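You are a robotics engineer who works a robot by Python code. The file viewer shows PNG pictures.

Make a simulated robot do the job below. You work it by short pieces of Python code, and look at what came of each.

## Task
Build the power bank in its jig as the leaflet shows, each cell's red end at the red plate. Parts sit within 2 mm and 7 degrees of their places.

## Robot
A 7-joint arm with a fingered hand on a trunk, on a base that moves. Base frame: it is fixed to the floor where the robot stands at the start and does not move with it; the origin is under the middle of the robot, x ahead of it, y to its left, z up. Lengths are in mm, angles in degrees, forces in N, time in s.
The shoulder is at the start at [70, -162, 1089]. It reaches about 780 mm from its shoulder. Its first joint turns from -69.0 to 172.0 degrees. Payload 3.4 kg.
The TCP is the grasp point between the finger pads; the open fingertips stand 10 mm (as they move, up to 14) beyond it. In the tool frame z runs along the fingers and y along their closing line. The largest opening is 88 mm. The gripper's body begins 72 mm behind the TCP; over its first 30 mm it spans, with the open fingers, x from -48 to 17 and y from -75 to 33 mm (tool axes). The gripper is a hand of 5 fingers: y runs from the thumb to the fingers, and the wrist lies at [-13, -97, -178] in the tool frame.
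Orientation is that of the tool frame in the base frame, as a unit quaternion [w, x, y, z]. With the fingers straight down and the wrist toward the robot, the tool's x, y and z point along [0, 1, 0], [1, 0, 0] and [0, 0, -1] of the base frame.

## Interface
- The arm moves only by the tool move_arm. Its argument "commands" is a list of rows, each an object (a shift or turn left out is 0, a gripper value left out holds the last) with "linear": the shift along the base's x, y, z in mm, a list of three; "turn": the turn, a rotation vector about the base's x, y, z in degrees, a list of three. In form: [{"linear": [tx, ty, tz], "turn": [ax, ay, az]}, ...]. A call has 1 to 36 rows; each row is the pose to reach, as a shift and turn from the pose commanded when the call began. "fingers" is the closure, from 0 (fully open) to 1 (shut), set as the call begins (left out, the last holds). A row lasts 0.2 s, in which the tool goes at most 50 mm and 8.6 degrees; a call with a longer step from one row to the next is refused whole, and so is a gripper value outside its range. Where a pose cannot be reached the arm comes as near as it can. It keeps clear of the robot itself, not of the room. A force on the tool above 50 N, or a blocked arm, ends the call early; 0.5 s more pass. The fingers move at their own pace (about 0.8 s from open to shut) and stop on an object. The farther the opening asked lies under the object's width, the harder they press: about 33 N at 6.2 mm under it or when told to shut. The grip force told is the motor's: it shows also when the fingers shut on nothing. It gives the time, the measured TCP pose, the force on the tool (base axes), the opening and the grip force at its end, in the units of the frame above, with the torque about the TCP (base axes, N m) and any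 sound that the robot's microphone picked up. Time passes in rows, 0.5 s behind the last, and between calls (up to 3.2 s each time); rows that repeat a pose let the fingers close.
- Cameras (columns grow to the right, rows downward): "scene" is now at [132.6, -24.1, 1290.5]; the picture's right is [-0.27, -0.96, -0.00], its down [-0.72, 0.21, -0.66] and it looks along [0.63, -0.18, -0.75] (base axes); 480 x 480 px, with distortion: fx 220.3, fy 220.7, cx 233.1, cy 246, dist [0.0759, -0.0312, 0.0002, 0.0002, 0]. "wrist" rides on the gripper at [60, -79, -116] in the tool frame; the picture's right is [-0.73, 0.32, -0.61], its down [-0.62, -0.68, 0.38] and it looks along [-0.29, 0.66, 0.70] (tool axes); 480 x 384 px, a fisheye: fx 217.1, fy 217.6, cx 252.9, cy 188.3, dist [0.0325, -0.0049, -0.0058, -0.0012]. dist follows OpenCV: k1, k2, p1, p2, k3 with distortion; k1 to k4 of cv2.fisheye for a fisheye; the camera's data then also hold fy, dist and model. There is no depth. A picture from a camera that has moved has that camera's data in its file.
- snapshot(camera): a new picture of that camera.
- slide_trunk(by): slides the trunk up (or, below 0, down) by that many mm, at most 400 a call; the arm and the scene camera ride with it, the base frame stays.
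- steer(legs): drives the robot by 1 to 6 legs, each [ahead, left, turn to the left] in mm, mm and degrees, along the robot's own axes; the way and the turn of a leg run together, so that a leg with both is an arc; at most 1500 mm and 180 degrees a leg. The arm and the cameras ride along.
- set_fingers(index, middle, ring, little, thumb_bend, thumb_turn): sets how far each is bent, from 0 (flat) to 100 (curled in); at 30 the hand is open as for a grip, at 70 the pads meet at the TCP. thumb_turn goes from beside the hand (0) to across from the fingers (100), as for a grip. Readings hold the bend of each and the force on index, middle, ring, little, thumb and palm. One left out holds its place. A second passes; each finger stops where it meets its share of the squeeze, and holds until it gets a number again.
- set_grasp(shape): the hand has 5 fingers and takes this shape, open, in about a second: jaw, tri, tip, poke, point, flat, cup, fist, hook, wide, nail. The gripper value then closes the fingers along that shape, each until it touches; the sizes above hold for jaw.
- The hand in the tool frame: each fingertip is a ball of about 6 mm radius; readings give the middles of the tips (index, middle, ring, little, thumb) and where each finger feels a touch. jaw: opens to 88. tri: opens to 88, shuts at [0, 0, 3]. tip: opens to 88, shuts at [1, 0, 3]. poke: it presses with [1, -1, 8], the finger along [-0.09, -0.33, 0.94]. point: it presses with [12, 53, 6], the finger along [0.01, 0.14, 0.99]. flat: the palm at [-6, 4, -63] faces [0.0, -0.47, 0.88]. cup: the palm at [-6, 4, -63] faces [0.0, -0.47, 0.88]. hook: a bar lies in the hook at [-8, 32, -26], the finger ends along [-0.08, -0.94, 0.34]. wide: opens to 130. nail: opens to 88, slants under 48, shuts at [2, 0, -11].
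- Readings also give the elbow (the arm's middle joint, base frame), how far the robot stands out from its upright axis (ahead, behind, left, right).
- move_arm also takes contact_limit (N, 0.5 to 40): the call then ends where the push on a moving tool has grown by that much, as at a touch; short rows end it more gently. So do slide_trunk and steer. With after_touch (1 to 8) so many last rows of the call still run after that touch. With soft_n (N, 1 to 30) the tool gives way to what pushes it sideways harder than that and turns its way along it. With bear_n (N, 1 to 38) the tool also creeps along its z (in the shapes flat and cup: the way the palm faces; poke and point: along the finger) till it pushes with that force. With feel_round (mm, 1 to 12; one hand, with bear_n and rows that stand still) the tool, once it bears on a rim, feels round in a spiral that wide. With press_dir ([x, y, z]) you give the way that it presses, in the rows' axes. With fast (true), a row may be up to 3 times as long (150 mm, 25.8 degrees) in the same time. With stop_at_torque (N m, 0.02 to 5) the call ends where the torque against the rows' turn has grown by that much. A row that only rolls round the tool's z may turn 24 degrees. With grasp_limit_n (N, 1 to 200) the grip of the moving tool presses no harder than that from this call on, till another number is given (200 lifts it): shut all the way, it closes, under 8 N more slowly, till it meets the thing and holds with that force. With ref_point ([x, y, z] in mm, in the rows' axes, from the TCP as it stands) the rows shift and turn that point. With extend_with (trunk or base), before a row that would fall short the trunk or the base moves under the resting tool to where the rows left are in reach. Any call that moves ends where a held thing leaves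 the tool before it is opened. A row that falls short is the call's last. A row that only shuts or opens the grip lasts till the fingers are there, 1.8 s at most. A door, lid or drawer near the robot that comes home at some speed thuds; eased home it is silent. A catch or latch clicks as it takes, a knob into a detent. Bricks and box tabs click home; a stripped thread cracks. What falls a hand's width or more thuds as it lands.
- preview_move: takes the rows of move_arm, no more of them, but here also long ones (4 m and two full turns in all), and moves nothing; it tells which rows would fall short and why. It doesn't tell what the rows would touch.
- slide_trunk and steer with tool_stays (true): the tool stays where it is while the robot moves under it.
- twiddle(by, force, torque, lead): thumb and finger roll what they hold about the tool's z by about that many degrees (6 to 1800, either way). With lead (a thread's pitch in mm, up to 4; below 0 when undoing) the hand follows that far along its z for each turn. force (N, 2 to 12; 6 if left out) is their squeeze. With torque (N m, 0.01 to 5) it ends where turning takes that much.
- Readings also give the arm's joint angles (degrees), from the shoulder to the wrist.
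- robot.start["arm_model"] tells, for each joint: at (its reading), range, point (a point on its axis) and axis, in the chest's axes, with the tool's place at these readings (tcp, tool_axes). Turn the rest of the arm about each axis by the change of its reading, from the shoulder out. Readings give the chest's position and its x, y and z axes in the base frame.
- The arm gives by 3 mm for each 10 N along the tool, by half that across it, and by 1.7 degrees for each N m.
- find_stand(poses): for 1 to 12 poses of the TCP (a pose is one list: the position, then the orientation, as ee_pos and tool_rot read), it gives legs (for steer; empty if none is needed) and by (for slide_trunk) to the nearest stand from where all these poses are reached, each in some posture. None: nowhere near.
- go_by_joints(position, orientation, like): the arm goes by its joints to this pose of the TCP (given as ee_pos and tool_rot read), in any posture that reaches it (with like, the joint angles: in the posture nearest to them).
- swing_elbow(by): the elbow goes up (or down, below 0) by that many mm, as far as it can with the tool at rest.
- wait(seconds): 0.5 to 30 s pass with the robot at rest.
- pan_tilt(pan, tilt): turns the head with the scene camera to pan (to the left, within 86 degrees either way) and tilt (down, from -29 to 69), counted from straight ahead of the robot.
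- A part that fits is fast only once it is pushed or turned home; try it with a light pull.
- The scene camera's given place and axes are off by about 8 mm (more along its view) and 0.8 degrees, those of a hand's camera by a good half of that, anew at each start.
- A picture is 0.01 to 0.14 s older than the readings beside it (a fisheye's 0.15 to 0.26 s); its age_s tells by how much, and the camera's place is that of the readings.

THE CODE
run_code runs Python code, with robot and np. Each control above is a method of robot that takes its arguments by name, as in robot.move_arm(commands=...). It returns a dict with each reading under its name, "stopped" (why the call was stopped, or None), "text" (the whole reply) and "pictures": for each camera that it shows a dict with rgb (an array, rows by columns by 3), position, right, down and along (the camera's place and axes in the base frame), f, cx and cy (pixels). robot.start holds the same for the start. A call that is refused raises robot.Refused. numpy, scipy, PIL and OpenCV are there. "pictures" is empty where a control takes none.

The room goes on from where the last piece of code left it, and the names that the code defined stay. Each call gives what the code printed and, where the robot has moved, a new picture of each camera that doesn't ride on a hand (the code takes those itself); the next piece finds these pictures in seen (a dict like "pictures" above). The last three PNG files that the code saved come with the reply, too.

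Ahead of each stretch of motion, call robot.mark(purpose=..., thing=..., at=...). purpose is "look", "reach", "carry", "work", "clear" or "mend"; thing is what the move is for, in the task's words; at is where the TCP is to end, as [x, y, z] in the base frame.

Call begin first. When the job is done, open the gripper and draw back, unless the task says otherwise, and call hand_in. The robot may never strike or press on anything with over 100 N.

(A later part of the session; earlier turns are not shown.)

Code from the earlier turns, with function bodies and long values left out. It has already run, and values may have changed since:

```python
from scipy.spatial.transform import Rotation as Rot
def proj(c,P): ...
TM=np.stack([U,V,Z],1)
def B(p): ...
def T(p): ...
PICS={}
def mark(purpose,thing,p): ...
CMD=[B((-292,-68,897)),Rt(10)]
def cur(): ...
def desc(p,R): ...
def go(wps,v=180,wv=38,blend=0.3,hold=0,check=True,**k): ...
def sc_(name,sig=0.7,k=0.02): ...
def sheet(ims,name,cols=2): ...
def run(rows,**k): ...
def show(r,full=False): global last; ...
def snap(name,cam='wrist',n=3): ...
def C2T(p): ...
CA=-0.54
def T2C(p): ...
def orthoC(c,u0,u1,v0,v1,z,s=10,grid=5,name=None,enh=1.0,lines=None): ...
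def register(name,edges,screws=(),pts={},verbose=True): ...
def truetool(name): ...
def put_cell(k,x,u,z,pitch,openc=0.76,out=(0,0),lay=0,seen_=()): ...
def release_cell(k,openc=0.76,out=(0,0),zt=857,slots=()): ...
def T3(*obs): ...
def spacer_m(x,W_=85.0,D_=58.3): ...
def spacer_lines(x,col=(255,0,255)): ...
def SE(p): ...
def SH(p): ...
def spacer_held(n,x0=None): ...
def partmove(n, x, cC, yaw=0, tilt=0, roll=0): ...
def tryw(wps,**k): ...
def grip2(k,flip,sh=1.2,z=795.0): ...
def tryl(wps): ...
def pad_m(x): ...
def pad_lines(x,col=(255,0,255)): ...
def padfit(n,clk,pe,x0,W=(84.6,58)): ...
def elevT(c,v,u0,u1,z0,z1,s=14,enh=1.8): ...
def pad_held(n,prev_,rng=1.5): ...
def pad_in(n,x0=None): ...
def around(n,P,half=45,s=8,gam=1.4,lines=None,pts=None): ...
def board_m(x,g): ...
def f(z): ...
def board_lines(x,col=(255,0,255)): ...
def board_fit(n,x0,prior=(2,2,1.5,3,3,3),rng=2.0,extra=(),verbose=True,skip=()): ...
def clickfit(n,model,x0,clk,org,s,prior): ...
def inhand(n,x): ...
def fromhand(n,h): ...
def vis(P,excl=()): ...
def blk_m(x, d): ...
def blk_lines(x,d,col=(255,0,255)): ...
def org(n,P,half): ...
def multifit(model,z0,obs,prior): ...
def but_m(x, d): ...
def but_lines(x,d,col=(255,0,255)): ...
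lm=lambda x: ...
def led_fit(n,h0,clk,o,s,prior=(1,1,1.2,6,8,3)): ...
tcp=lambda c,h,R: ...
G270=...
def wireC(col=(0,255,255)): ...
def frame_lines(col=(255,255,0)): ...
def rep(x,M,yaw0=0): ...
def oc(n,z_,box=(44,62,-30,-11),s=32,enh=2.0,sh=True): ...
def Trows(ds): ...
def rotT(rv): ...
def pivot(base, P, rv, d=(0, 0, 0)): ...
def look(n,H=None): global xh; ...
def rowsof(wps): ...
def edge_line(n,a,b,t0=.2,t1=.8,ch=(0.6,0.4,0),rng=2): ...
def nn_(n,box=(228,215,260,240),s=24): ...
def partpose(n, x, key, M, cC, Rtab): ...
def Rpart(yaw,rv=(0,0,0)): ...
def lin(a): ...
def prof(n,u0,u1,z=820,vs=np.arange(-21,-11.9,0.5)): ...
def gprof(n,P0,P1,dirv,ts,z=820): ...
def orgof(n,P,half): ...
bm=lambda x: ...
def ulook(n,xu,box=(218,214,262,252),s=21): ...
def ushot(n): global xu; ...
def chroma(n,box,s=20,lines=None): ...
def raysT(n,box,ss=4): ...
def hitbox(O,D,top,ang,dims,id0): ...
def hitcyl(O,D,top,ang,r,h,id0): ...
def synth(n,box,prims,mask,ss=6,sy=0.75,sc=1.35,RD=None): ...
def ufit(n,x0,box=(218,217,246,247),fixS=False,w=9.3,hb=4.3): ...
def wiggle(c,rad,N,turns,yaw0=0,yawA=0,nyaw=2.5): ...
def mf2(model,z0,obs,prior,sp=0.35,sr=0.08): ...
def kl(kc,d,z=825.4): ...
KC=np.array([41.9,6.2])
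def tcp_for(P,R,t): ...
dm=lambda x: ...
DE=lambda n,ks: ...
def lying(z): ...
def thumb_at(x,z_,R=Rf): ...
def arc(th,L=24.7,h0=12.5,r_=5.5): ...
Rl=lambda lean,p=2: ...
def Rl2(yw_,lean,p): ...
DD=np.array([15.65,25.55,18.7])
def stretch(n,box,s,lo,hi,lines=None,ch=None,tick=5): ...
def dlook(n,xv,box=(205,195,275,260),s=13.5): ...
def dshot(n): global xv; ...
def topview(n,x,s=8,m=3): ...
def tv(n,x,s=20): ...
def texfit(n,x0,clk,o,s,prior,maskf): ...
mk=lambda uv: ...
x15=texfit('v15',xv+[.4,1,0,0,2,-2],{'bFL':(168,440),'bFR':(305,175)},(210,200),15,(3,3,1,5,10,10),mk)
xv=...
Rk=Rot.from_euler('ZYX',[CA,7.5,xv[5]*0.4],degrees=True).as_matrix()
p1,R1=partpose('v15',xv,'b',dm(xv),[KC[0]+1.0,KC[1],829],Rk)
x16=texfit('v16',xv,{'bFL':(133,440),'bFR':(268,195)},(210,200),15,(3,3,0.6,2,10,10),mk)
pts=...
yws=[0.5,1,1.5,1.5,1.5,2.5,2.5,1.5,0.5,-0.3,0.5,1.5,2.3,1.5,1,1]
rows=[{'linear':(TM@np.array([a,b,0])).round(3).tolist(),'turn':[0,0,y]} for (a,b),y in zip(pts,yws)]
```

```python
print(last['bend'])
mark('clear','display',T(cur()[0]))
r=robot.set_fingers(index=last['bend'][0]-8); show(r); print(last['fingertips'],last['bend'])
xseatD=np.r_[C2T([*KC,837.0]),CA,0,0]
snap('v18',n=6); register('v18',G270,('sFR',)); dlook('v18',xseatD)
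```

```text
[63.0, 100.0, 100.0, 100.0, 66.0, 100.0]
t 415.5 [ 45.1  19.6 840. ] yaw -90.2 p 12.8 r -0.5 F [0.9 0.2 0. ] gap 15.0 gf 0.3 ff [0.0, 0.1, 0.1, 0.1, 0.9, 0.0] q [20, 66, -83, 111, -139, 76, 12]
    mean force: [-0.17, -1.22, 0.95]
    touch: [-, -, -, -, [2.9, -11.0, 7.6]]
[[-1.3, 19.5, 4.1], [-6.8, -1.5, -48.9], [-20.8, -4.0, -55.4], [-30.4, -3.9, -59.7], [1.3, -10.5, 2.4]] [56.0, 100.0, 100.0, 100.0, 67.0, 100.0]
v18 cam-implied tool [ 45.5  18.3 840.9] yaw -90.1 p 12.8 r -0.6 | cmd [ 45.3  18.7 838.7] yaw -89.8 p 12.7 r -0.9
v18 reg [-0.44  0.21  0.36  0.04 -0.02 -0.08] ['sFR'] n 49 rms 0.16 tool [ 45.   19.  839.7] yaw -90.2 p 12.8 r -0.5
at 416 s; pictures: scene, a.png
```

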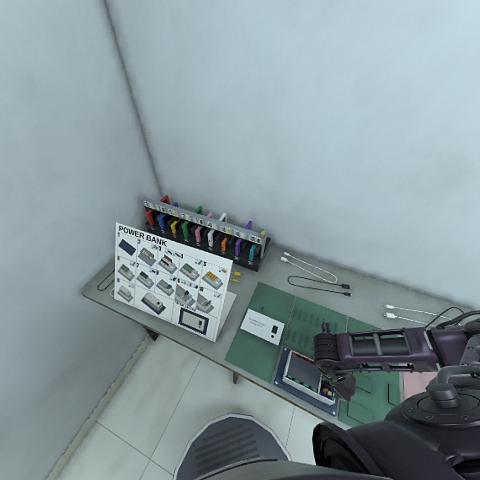

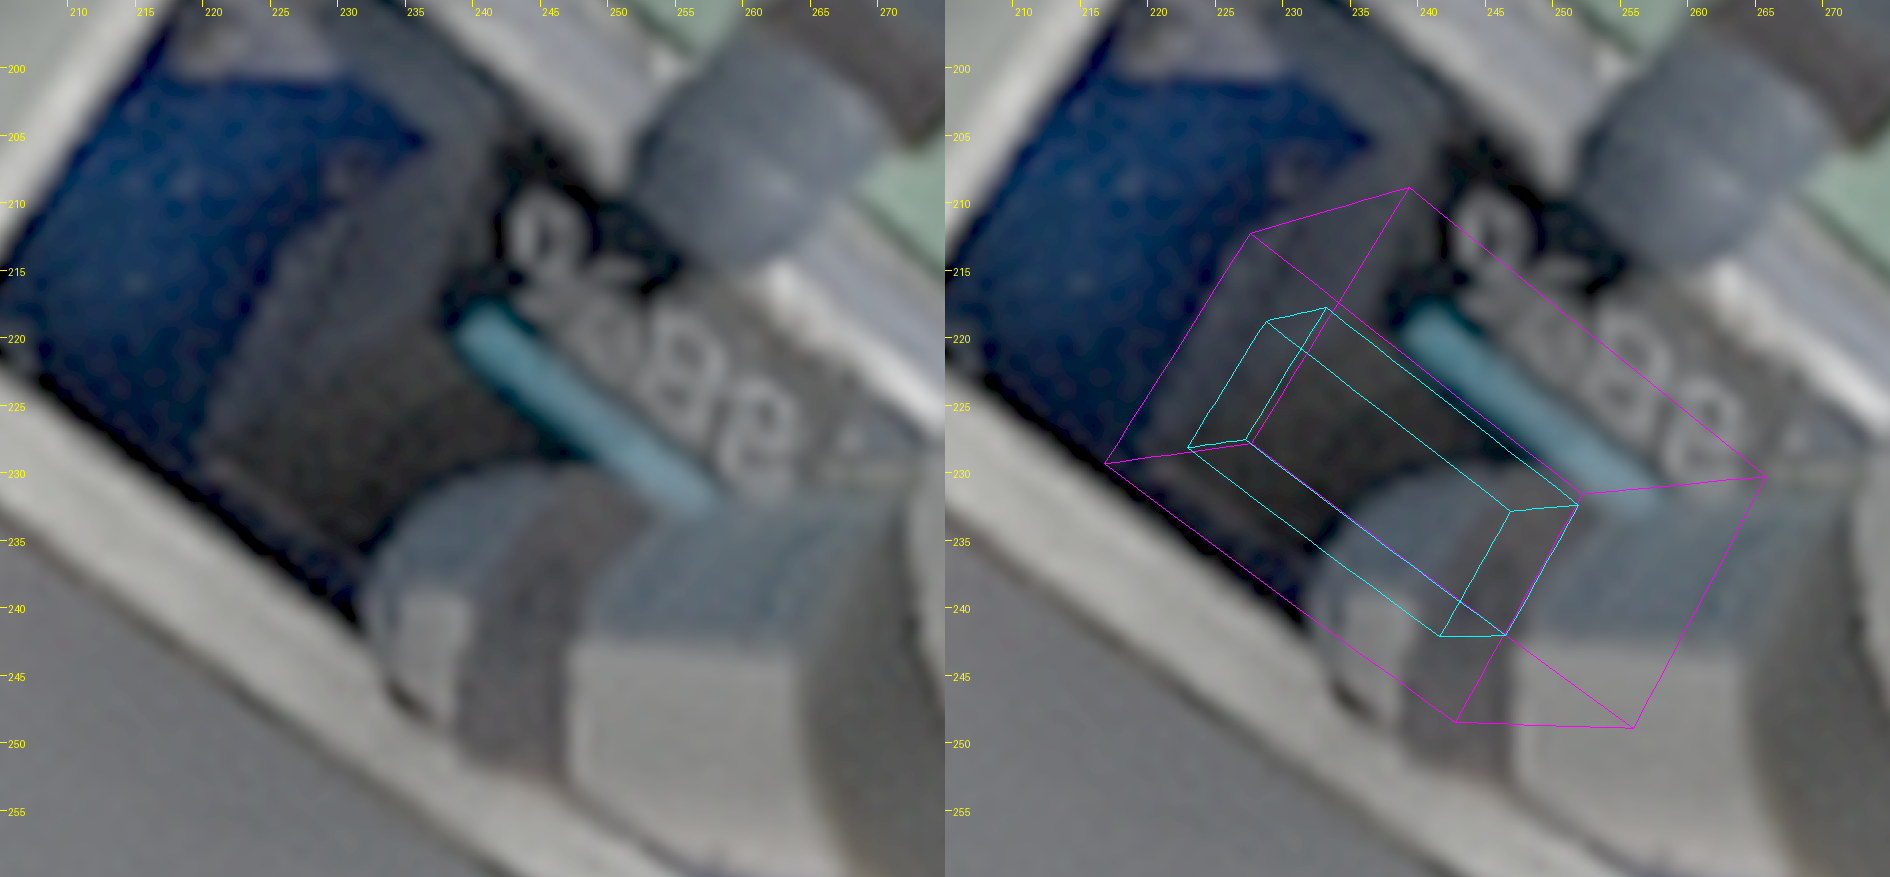

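```python
snap('v18',n=12); register('v18',G270,('sFR',))
stretch('v18',(210,195,275,250),15,0,70).save('b.png')
x0=np.r_[C2T([48.3,6.2,840.8]),CA,19,0]
x18=clickfit('v18',dm,x0,{'bFL':(142,500),'FL':(410,360),'FR':(520,120),'bFR':(245,262)},(210,195),15,(3,3,1.5,2,10,3)); rep(x18,dm(x18))
dlook('v18',x18); M=dm(x18); print({k:T2C(M[k]).round(1) for k in M})
pw,Rw=truetool('v18'); Rp=Rot.from_euler('ZYX',x18[3:6],degrees=True).as_matrix()
for t in (last['fingertips'][0],last['fingertips'][4]): P=T(pw+Rw@np.array(t)); print('tip',T2C(P).round(1),'in display',(Rp.T@(P-x18[:3])).round(1))
```

```text
v18 cam-implied tool [ 45.5  18.3 841. ] yaw -90.1 p 12.8 r -0.5 | cmd [ 45.3  18.7 838.7] yaw -89.8 p 12.7 r -0.9
v18 reg [-0.43  0.06  0.41  0.05 -0.02 -0.1 ] ['sFR'] n 49 rms 0.3 tool [ 45.2  19.1 839.7] yaw -90.2 p 12.8 r -0.5
clickfit [ 49.21  20.03 840.87  -1.42  21.58   4.14] max res px 0.43
top [ 47.     6.37 840.87] bottom [ 40.16   7.82 823.53] ang [-0.9 21.6  4.1]
{'t': array([ 47. ,   6.4, 840.9]), 'b': array([ 40.2,   7.8, 823.5]), 'NL': array([ 39.2,  -6.3, 842.9]), 'bNL': array([ 32.4,  -4.8, 825.6]), 'NR': array([ 53.7,  -6.5, 837.1]), 'bNR': array([ 46.9,  -5. , 819.8]), 'FR': array([ 54.8,  19. , 838.9]), 'bFR': array([ 48. ,  20.4, 821.5]), 'FL': array([ 40.3,  19.2, 844.6]), 'bFL': array([ 33.4,  20.7, 827.3])}
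tip [ 61.1   4.1 831.4] in display [16.6 -2.3 -3.5]
tip [ 32.2   6.6 839.7] in display [-13.3  -0.4  -6.5]
at 417 s; pictures: b.png, a.png
```

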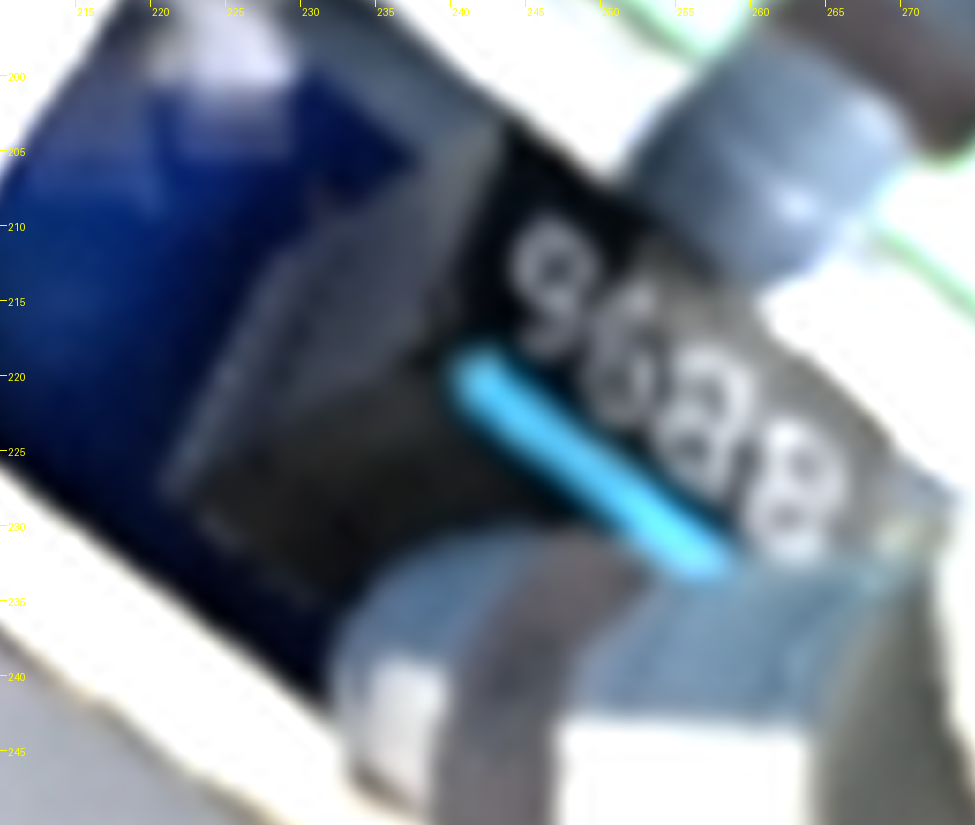

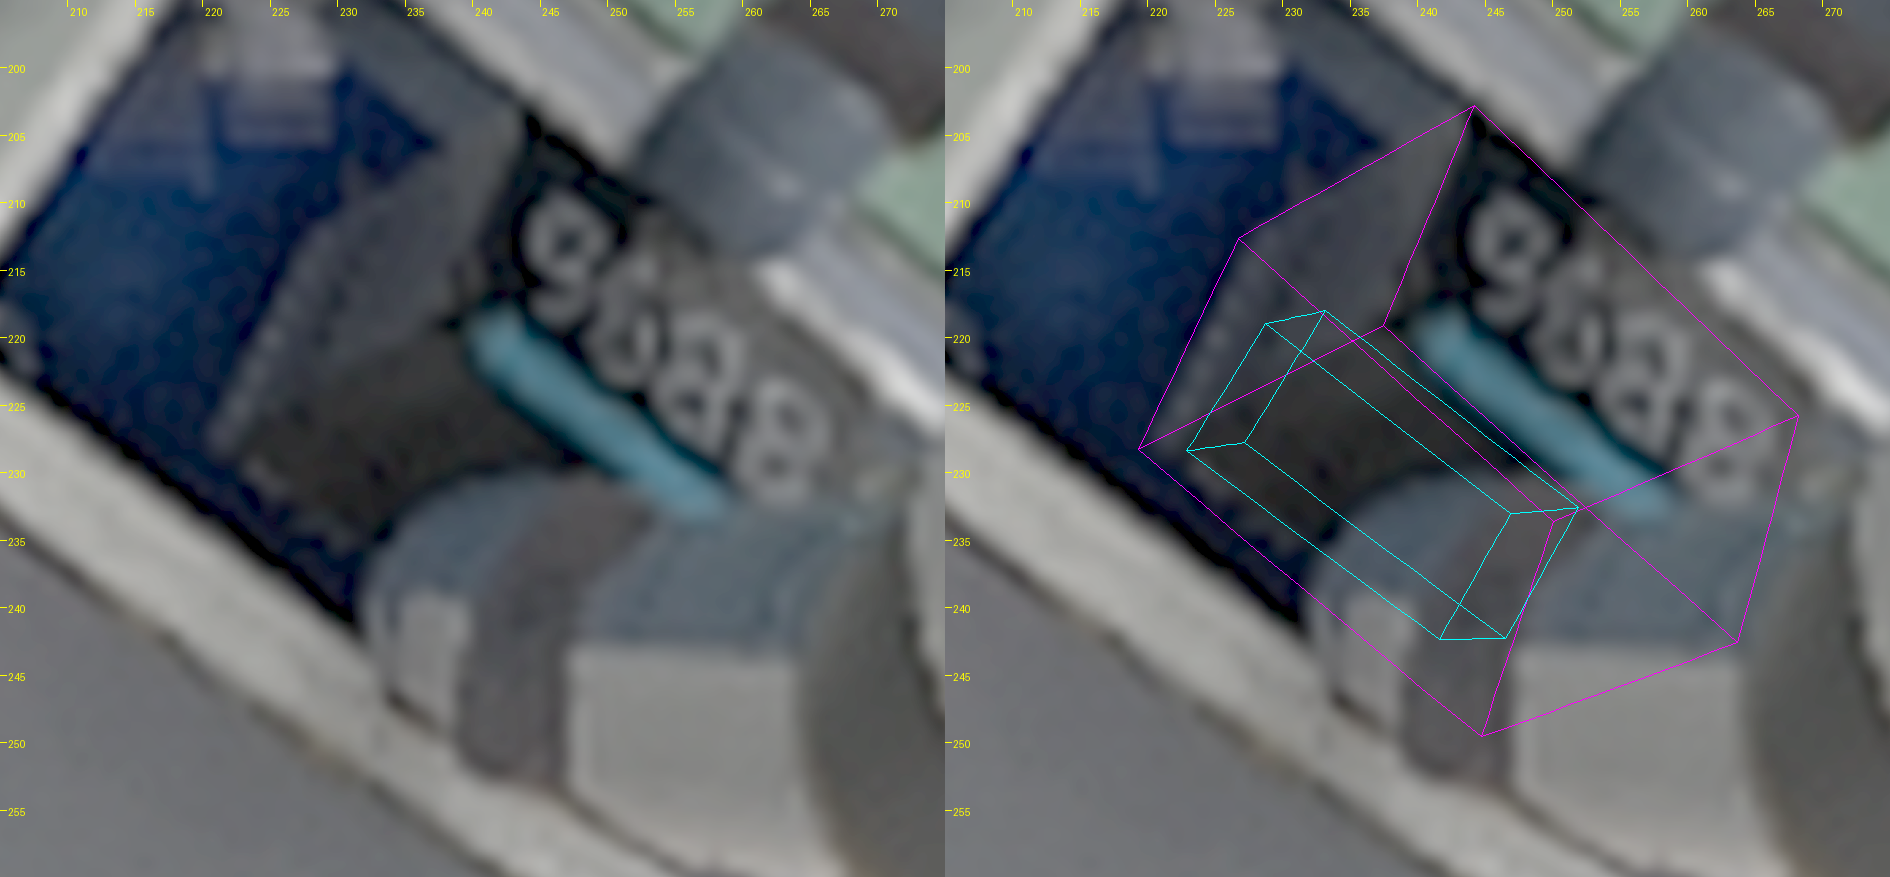

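```python
mark('work','display',T(cur()[0])+[-5,0,5])
r=run(Trows([[-0.3,0,2],[-1.0,0,4],[-1.3,0.5,5]]))
snap('v19',n=8); register('v19',G270,('sFR',)); dlook('v19',x18); stretch('v19',(210,195,275,250),15,0,70).save('b.png'); print(last['fingertips'])
```

```text
t 417.9 [ 44.1  20.7 843.3] yaw -90.1 p 12.7 r -0.6 F [-0.7  1.4  0.1] gap 15.6 gf 0.1 ff [0.1, 0.0, 0.0, 0.0, 0.0, 0.1] q [20, 66, -83, 112, -139, 76, 12]
v19 cam-implied tool [ 44.9  19.1 844.2] yaw -90.1 p 12.7 r -0.6 | cmd [ 44.   19.2 843.7] yaw -89.8 p 12.7 r -0.9
v19 reg [ 0.38  0.02  0.43  0.02 -0.06 -0.11] ['sFR'] n 51 rms 0.21 tool [ 44.8  19.4 843.6] yaw -90.2 p 12.6 r -0.6
[[-1.3, 19.5, 4.1], [-6.8, -1.5, -48.9], [-20.8, -4.0, -55.4], [-30.4, -3.9, -59.7], [1.0, -10.4, 2.4]]
at 418 s; pictures: scene, a.png, b.png
```

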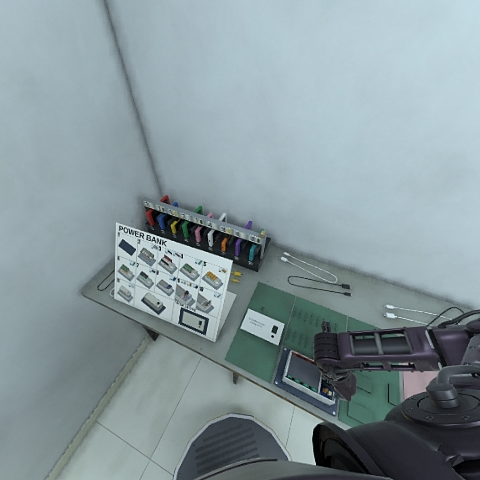

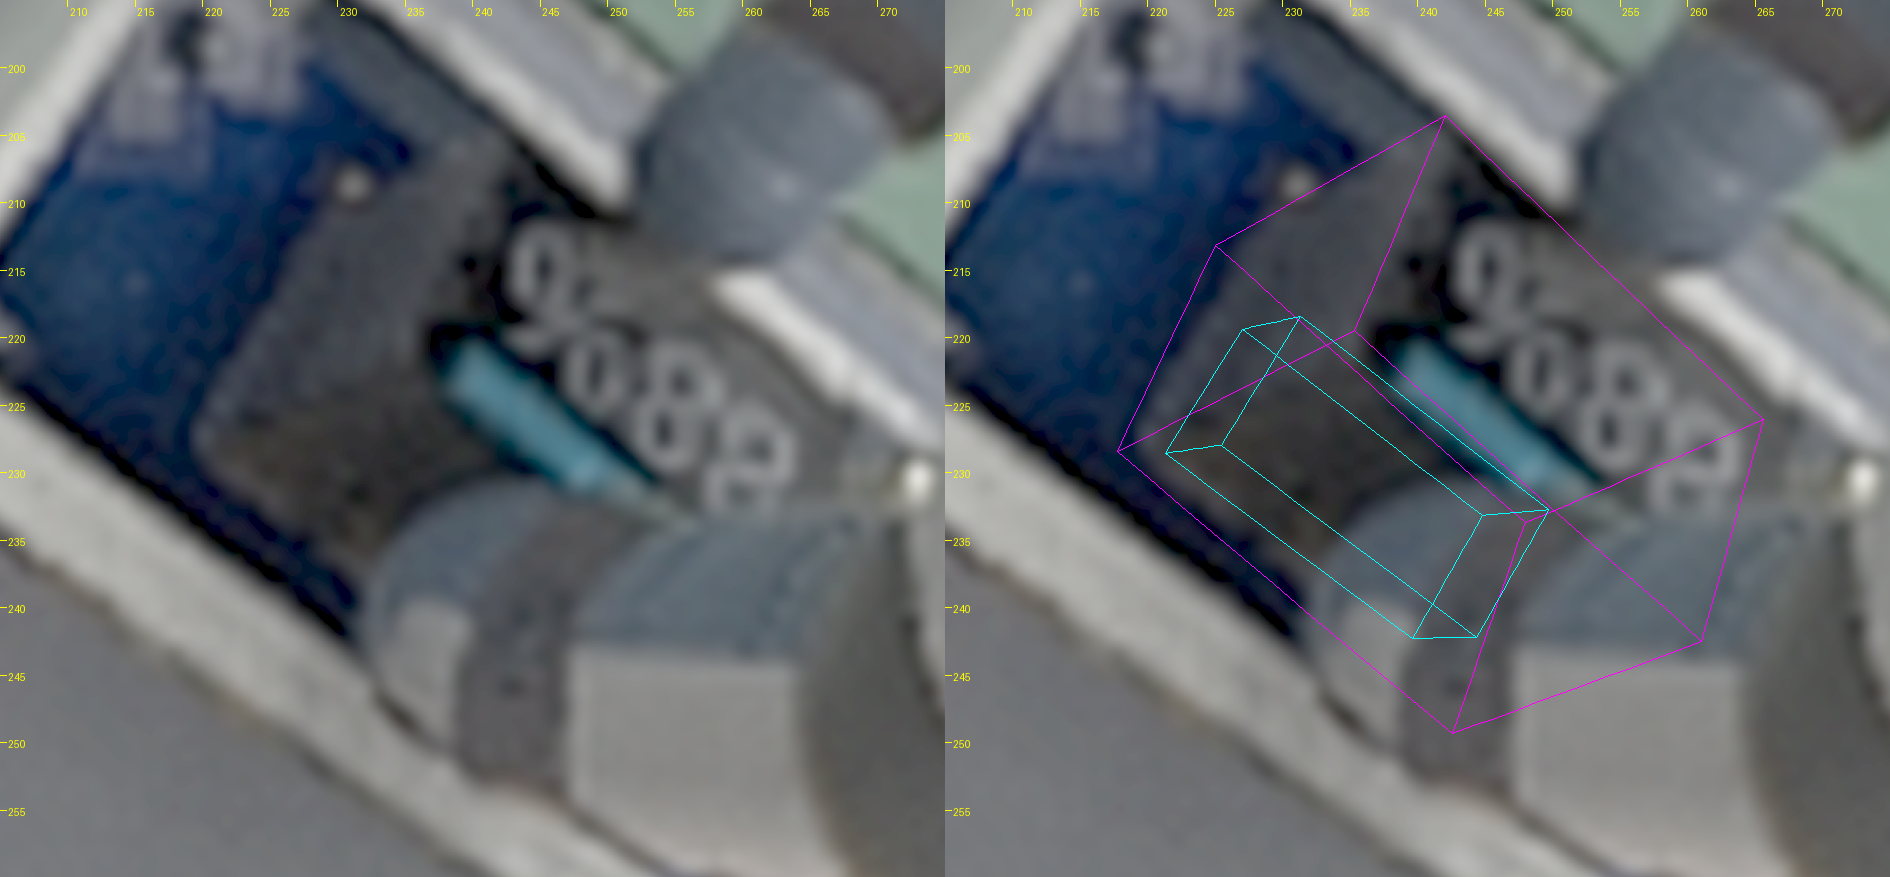

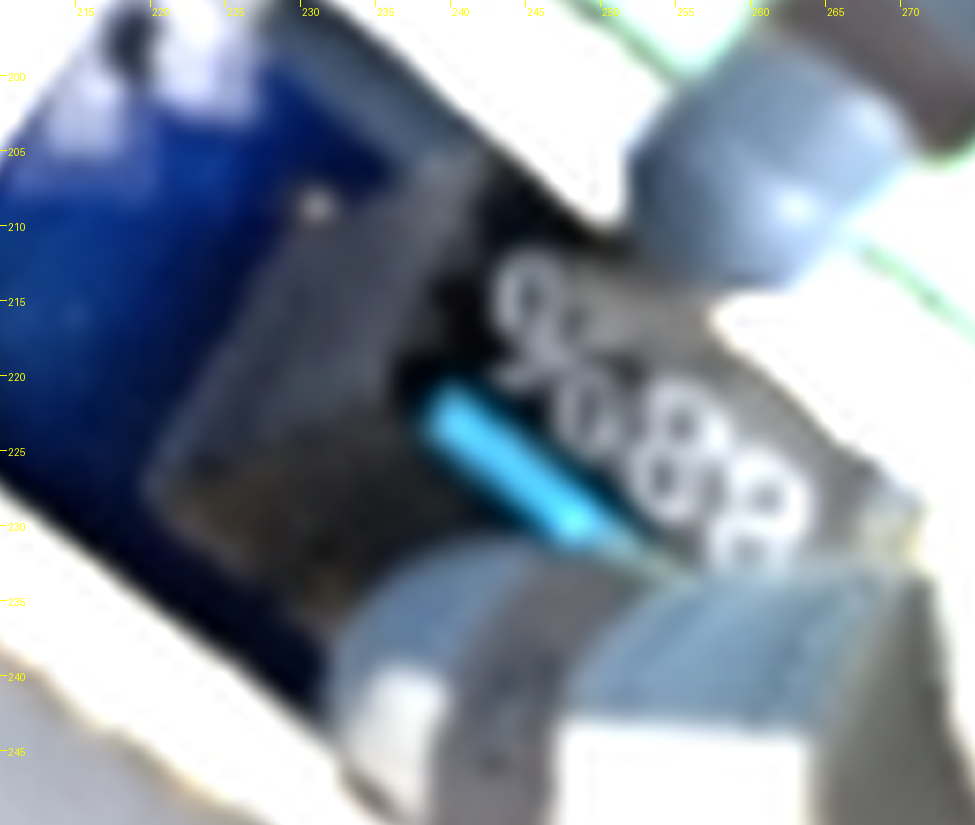

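```python
def repd(n,x):
    rep(x,dm(x)); pw,Rw=truetool(n); Rp=Rot.from_euler('ZYX',x[3:6],degrees=True).as_matrix()
    for i in (0,4): P=T(pw+Rw@PICS[n]['tips'][i]); print('   tip',T2C(P).round(1),'in display',(Rp.T@(P-x[:3])).round(1))
    print('   inner bottom edges L,R',T2C(x[:3]+Rp@[-4.6,0,-DD[2]]).round(1),T2C(x[:3]+Rp@[4.6,0,-DD[2]]).round(1))
X={}
for n,ck_,x0 in (('v17',{'bFL':(138,505),'bFR':(262,265)},np.r_[C2T([45.3,6.3,841.3]),CA,10,0]),('v18',{'bFL':(150,497),'bFR':(268,258)},np.r_[C2T([48.3,6.2,841]),CA,19,0]),('v19',{'bFL':(137,497),'bFR':(272,245)},np.r_[C2T([47.3,6.2,842]),CA,15,0])):
    for zf in (-1.5,0,1.5):
        x=texfit(n,x0+[-0.3*zf,0.45*zf,zf,0,0,0],ck_,(210,195),15,(3,3,0.05,1.5,10,5),lambda uv:uv[:,1]<230); repd(n,x); X[n,zf]=x
```

```text
v17 [ 48.55  19.63 839.81  -2.04  10.38  -3.11] tex rms 3.8 clicks [ 1.2  0.   2.5 -0.2]
top [ 46.35   5.97 839.81] bottom [ 42.96   5.04 821.44] ang [-1.5 10.4 -3.1]
   tip [ 55.3   5.7 834.5] in display [ 9.8  0.2 -3.6]
   tip [ 32.4   6.3 840. ] in display [-13.8   0.   -2.4]
   inner bottom edges L,R [ 38.4   5.2 822.3] [ 47.5   4.9 820.6]
v17 [ 47.93  20.3  841.3   -1.76  11.03  -2.29] tex rms 3.7 clicks [ 0.6  0.1  1.9 -0.3]
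top [ 45.72   6.63 841.3 ] bottom [ 42.13   5.96 822.96] ang [-1.2 11.  -2.3]
   tip [ 55.3   5.7 834.5] in display [10.8 -0.5 -4.9]
   tip [ 32.4   6.3 840. ] in display [-12.8  -0.5  -3.9]
   inner bottom edges L,R [ 37.6   6.1 823.8] [ 46.6   5.9 822.1]
v17 [ 47.31  20.97 842.8   -1.52  11.57  -1.54] tex rms 3.7 clicks [ 0.   0.2  1.3 -0.4]
top [ 45.09   7.29 842.8 ] bottom [ 41.33   6.85 824.49] ang [-1.  11.6 -1.5]
   tip [ 55.3   5.7 834.5] in display [11.7 -1.2 -6.2]
   tip [ 32.4   6.3 840. ] in display [-11.9  -1.1  -5.3]
   inner bottom edges L,R [ 36.8   6.9 825.4] [ 45.8   6.8 823.6]
v18 [ 51.14  19.34 839.51  -1.74  17.11  -2.6 ] tex rms 6.4 clicks [ 2.1 -0.3  2.3 -0. ]
top [ 48.94   5.7  839.51] bottom [ 43.43   4.97 821.65] ang [-1.2 17.1 -2.6]
   tip [ 61.1   4.1 831.4] in display [14.  -1.2 -4.2]
   tip [ 32.2   6.6 839.7] in display [-16.1   0.8  -4.7]
   inner bottom edges L,R [ 39.    5.1 823. ] [ 47.8   4.9 820.3]
v18 [ 50.49  20.03 841.    -1.31  17.72  -1.74] tex rms 6.4 clicks [ 1.6 -0.2  1.6 -0.1]
top [ 48.28   6.38 841.  ] bottom [ 42.59   5.89 823.2 ] ang [-0.8 17.7 -1.7]
   tip [ 61.1   4.1 831.4] in display [15.1 -1.9 -5.3]
   tip [ 32.2   6.6 839.7] in display [-14.9   0.2  -6.2]
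   inner bottom edges L,R [ 38.2   6.  824.6] [ 47.    5.8 821.8]
v18 [ 49.84  20.72 842.5   -0.9   18.25  -0.89] tex rms 6.4 clicks [ 1.  -0.1  1.  -0.3]
top [ 47.62   7.07 842.5 ] bottom [ 41.77   6.81 824.75] ang [-0.4 18.3 -0.9]
   tip [ 61.1   4.1 831.4] in display [16.3 -2.8 -6.4]
   tip [ 32.2   6.6 839.7] in display [-13.8  -0.4  -7.5]
   inner bottom edges L,R [ 37.4   6.8 826.2] [ 46.1   6.8 823.3]
v19 [ 49.8   18.86 840.5   -0.79  13.31   1.21] tex rms 5.9 clicks [ 1.2 -0.4  0.7  0.4]
top [ 47.6    5.21 840.5 ] bottom [ 43.3    5.62 822.31] ang [-0.2 13.3  1.2]
   tip [ 60.7   4.4 835.3] in display [14.  -0.8 -2. ]
   tip [ 31.9   6.6 843.5] in display [-16.    1.3  -0.7]
   inner bottom edges L,R [ 38.8   5.6 823.4] [ 47.8   5.6 821.3]
v19 [ 49.17  19.54 842.    -0.57  13.73   1.82] tex rms 5.9 clicks [ 0.7 -0.3  0.2  0.3]
top [ 46.97   5.89 842.  ] bottom [ 42.53   6.48 823.84] ang [-0.  13.7  1.8]
   tip [ 60.7   4.4 835.3] in display [15.  -1.6 -3.1]
   tip [ 31.9   6.6 843.5] in display [-15.    0.7  -2.1]
   inner bottom edges L,R [ 38.1   6.5 824.9] [ 47.    6.5 822.8]
v19 [ 48.55  20.22 843.5   -0.37  14.05   2.38] tex rms 5.9 clicks [ 0.2 -0.3 -0.3  0.1]
top [ 46.34   6.56 843.5 ] bottom [ 41.8    7.32 825.37] ang [ 0.2 14.1  2.4]
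   tip [ 60.7   4.4 835.3] in display [15.9 -2.4 -4.3]
   tip [ 31.9   6.6 843.5] in display [-14.   -0.   -3.5]
   inner bottom edges L,R [ 37.3   7.3 826.5] [ 46.3   7.3 824.3]
at 418 s; pictures: none, as the robot has not moved
```

```python
r=run(Trows([[-a,0.15*a,-0.08*a] for a in (1,2,2.8,3.6,4.3,5.0,5.0)]),contact_limit=2)
snap('v20',n=8); register('v20',G270,('sFR',)); dlook('v20',xseatD); stretch('v20',(210,195,275,250),15,0,70).save('b.png'); print(last['fingertips'])
```

```text
t 419.6 [ 38.9  20.6 842.1] yaw -90.1 p 12.7 r -0.6 F [-0.5 -0.4  0.2] gap 18.1 gf 0.1 ff [0.0, 0.1, 0.0, 0.1, 0.0, 0.1] q [20, 66, -82, 112, -139, 77, 12]
v20 cam-implied tool [ 39.3  18.2 843.9] yaw -90.1 p 12.7 r -0.6 | cmd [ 39.   20.  843.3] yaw -89.8 p 12.7 r -0.9
v20 reg [ 0.36 -1.17 -0.41  0.02 -0.05 -0.12] ['sFR'] n 51 rms 0.45 tool [ 39.9  20.  843.7] yaw -90.2 p 12.6 r -0.6
[[5.5, 21.9, 3.8], [-6.8, -1.5, -48.9], [-20.8, -4.0, -55.4], [-30.4, -3.9, -59.7], [1.0, -10.4, 2.4]]
at 420 s; pictures: scene, a.png, b.png
```

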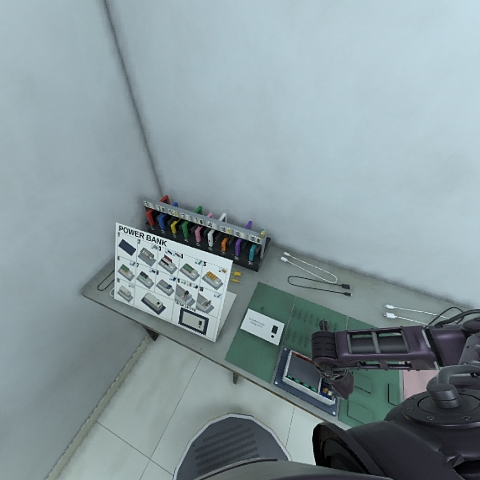

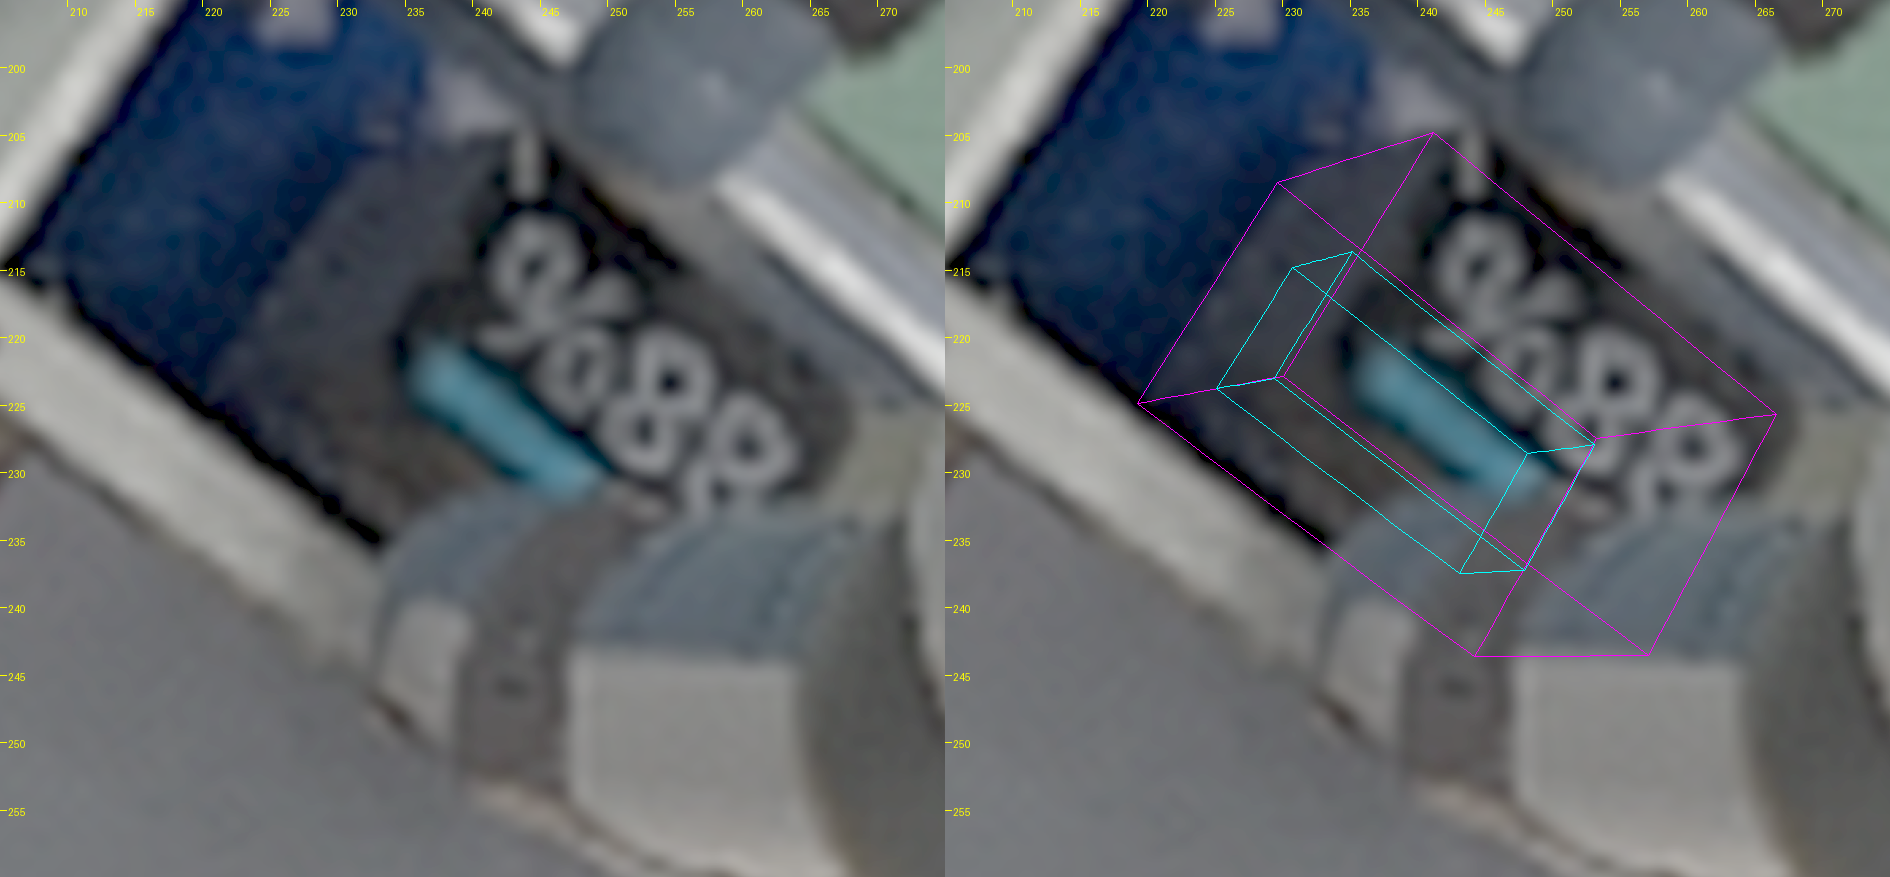

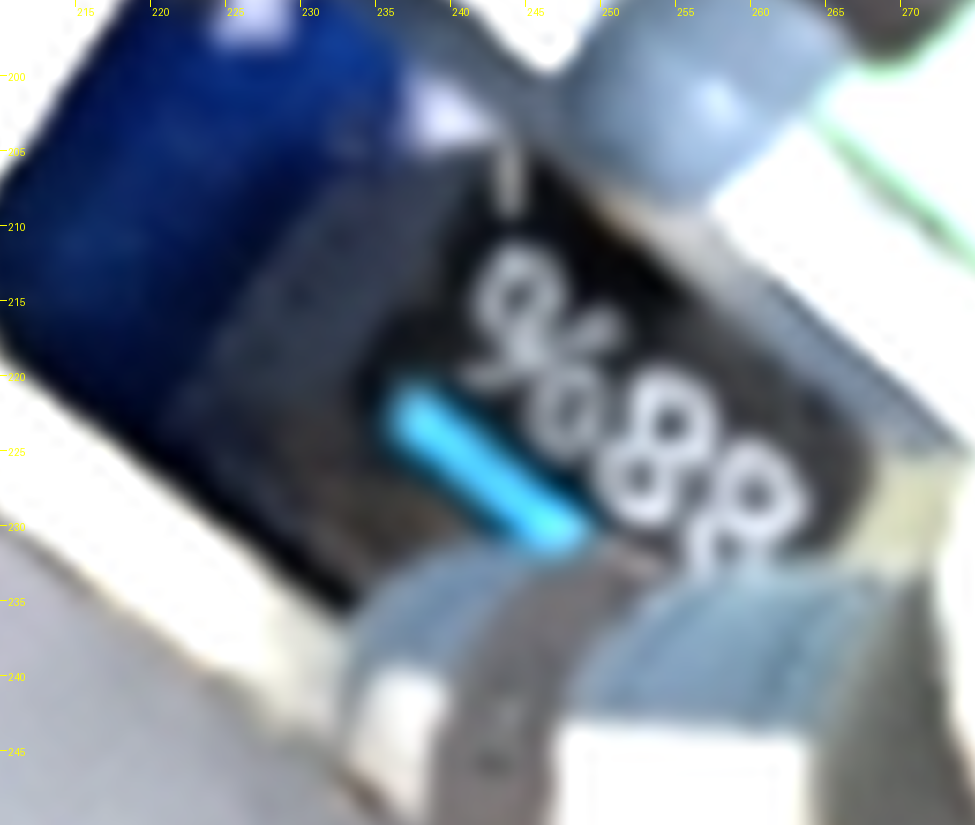

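```python
pw,Rw=truetool('v20'); off=T(CMD[0])-T(pw); Rq=cur()[1]
pp=tcp_for(C2T([*KC,840.0]),Rq,[2.7,-11.2,9])+[off[0]*.5,off[1]*.5,0]; print(pp)
Pc=T(cur()[0]); mark('work','display',pp-[0,0,3])
r=go([(Pc+[0,0,7],Rq),(pp+[0,0,4.5],Rq)],v=50)
r=run(Trows([[0,0,-z_] for z_ in np.arange(1.5,12.1,1.5)]),contact_limit=8); print(last['fingertips'])
snap('v21',n=6); register('v21',G270,('sFR',)); dlook('v21',xseatD,box=(195,200,265,265))
```

```text
[ 56.57514412  17.31016173 846.3633182 ]
t 420.7 [ 57.3  17.1 850.9] yaw -90.2 p 12.8 r -0.6 F [ 0.5 -1.  -0.4] gap 18.1 gf 0.0 ff [0.0, 0.1, 0.0, 0.0, 0.1, 0.0] q [19, 69, -83, 114, -140, 75, 12]
t 422.7 [ 56.7  16.9 844.7] yaw -90.2 p 12.8 r -0.6 F [ 0.3 -0.1  2.2] gap 18.1 gf 0.8 ff [0.1, 0.0, 0.0, 0.0, 1.7, 0.1] q [19, 68, -83, 113, -140, 75, 12]
    touch: [-, -, -, -, [3.7, -13.5, 9.6]]
    heard: snap
    stopped in row 8: the force on the tool changed by as much as was asked; the commanded pose now lies on the row's line, as far along as the tool got
    cmd [ 56.6  17.3 843.7] yaw -89.8 p 12.7 r -0.9
[[5.5, 21.9, 3.8], [-6.8, -1.5, -48.9], [-20.8, -4.0, -55.4], [-30.4, -3.9, -59.7], [1.0, -10.4, 2.4]]
v21 cam-implied tool [ 57.5  17.1 845.3] yaw -90.0 p 12.7 r -0.5 | cmd [ 56.6  17.3 843.7] yaw -89.8 p 12.7 r -0.9
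v21 reg [-0.84  0.26 -0.39  0.09  0.01 -0.06] ['sFR'] n 48 rms 0.31 tool [ 56.1  17.5 844.6] yaw -90.2 p 12.8 r -0.5
at 423 s; pictures: scene, a.png
```

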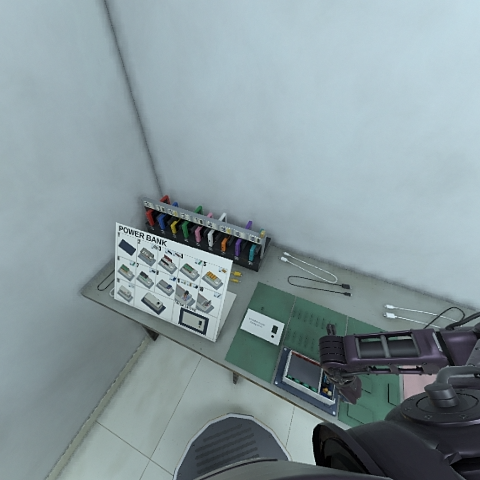

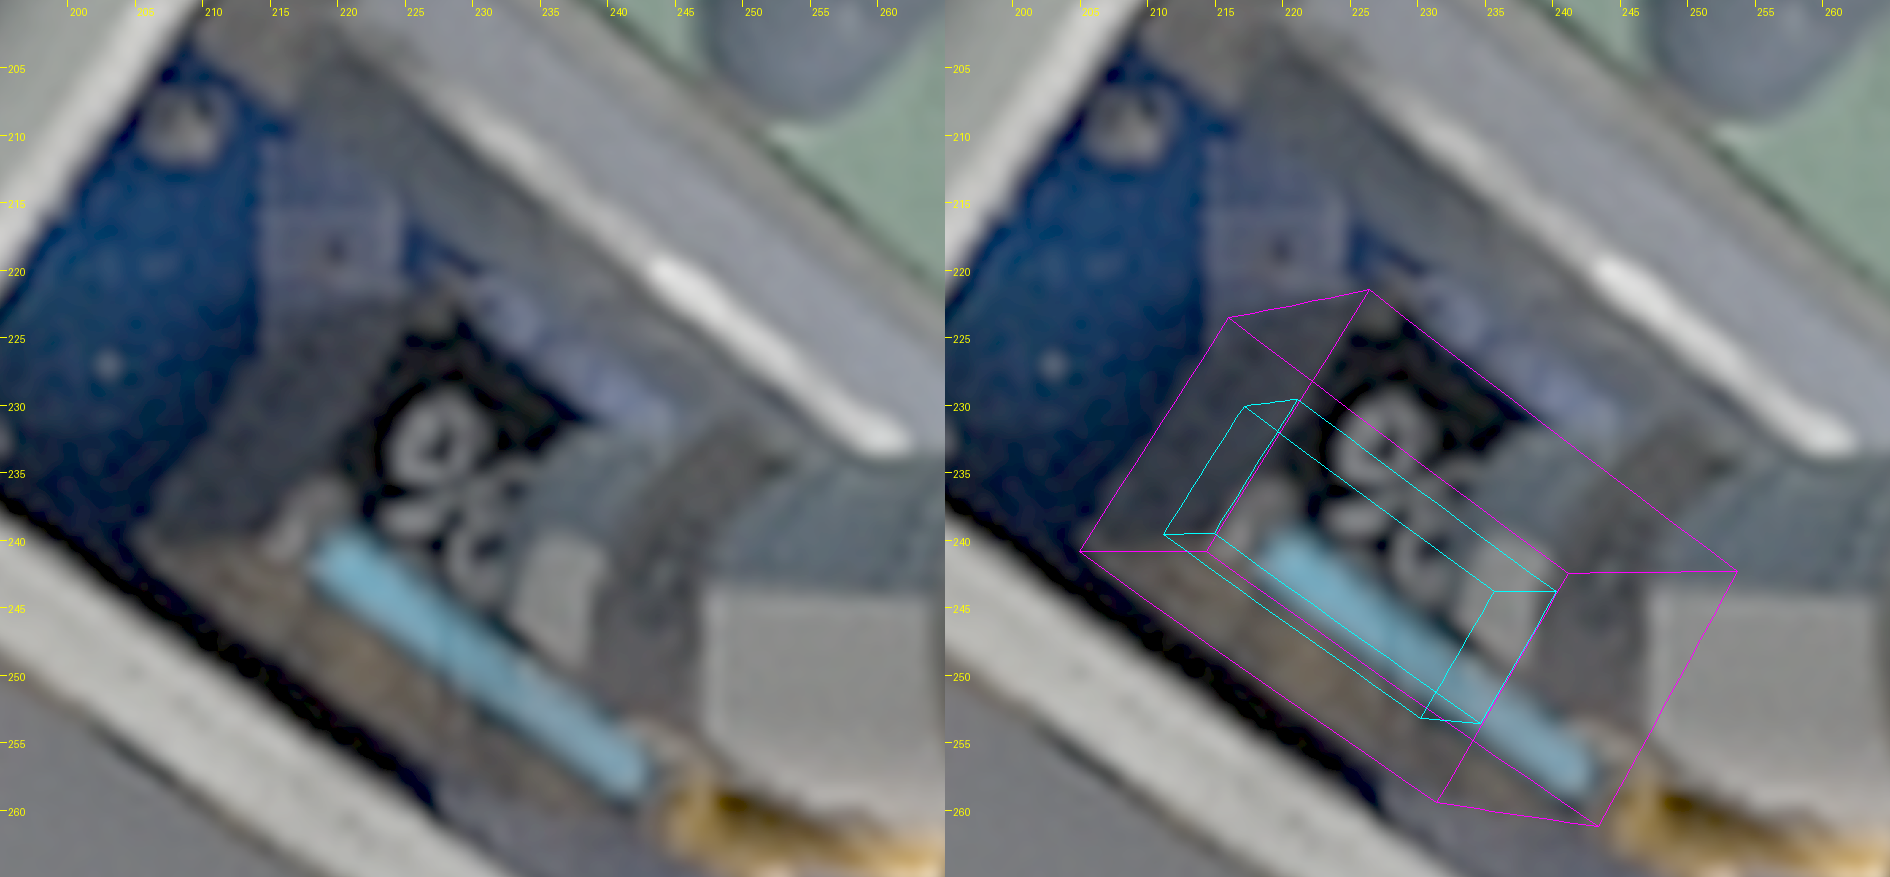

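```python
PP_=np.array([137,184,793.]); cand=[]
for n,c in PICS.items():
    if c.get('model')!='fisheye': continue
    d=T(c['position'])-PP_; uv=proj(c,B(PP_))[0]
    if 45<uv[0]<450 and 20<uv[1]<360 and not (uv[0]>262 and uv[1]>150): cand.append((np.linalg.norm(d).round(),n,np.degrees(np.arctan2(d[1],d[0])).round(),np.degrees(np.arcsin(d[2]/np.linalg.norm(d))).round()))
cand.sort(key=lambda a:a[0]); print([(int(a),b,int(c),int(e)) for a,b,c,e in cand[:45]])
sheet([around(a[1],PP_,60,4,gam=1.7) for a in cand[:16]],'a.png',4)
```

```text
[(125, 'gH', -101, 71), (131, 'v4', -167, 73), (138, 'v5', -176, 83), (144, 'v2', -180, 86), (145, 'v7', 44, 77), (151, 'v3', 175, 86), (154, 'pH', -103, 75), (154, 'v11', -125, 69), (154, 'v12', -125, 69), (154, 'v13', -126, 69), (154, 'v14', -126, 69), (156, 'v1', 175, 86), (160, 'k2', -132, 63), (160, 'k3', -132, 63), (167, 'v6', 42, 79), (173, 'v10', -123, 72), (185, 'k1', -130, 68), (220, 'k4', -133, 71), (235, 'e17', -142, 41), (235, 'e18', -142, 41), (244, 'e10', -141, 40), (245, 'e11', -141, 40), (247, 'e12', -143, 37), (248, 'v21', -141, 47), (249, 'e13', -144, 38), (250, 'f1', -142, 44), (250, 'v17', -144, 45), (250, 'v18', -144, 45), (251, 'v16', -145, 46), (253, 'v19', -145, 46), (256, 'v20', -145, 45), (258, 'v15', -144, 48), (261, 'e6', -141, 37), (261, 'e7', -141, 37), (261, 'e8', -141, 36), (261, 'e9', -141, 36), (270, 'e5', -140, 40), (271, 'gB', -179, 26), (286, 'pB', -179, 31), (318, 'gE', 164, 22), (329, 'f4', -122, 30), (331, 'pE', 164, 27), (332, 'f3', -123, 30), (333, 'f2', -122, 31), (343, 'u9', -124, 27)]
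at 423 s; pictures: a.png
```

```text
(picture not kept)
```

```python
def clk(n,items,half=60,s=4,col=0,row=0,P=PP_):
    o=orgof(n,P,half); return {k:o+(np.array(q)-[480*col,480*row])/s for k,q in items.items()}
ob={'v3':clk('v3',{'tL':(553,823),'tR':(913,607)},col=1,row=1),
    'v12':clk('v12',{'tL':(119,1358),'tR':(359,1013),'bNL':(153,1386),'bNR':(365,1073)},col=0,row=2),
    'pH':clk('pH',{'tL':(1303,556),'tR':(1118,924),'bNL':(1271,554),'bNR':(1098,880)},col=2,row=1),
    'k2':clk('k2',{'tL':(113,1561),'tR':(418,1766),'bNL':(77,1587),'bNR':(362,1775)},col=0,row=3),
    'v7':clk('v7',{'tR':(108,543),'tL':(410,863)},col=0,row=1)}
def pm_(z):
    M=blk_m(np.r_[z[:4],0,0],z[4:7]); M['tL']=(M['NL']+M['FL'])/2; M['tR']=(M['NR']+M['FR'])/2; return M
zP=mf2(pm_,np.r_[138,185,803,0,66,2,19],ob,(5,5,5,3,6,.1,4),sp=0.9,sr=0.15)
xP=np.r_[zP[:4],0,0]; DP=zP[4:7].copy()
ims=[]
for n in ('v21','e18','v12','k2','f2','v3'):
    ims.append(around(n,PP_,50,6.2,gam=1.7,lines=blk_lines(xP,DP)))
sheet(ims,'a.png',3)
sheet([orthoC(sc_(n),52,72,v0,v1,836.5,s=23,grid=2,enh=1.2) for (v0,v1) in ((22,42),(-42,-22)) for n in ('v15','f1','b9','f2')],'b.png',4)
```

```text
[138.43 183.71 804.04  -0.53  64.52   1.99  18.3 ] rms 0.67
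at 423 s; pictures: a.png, b.png
```

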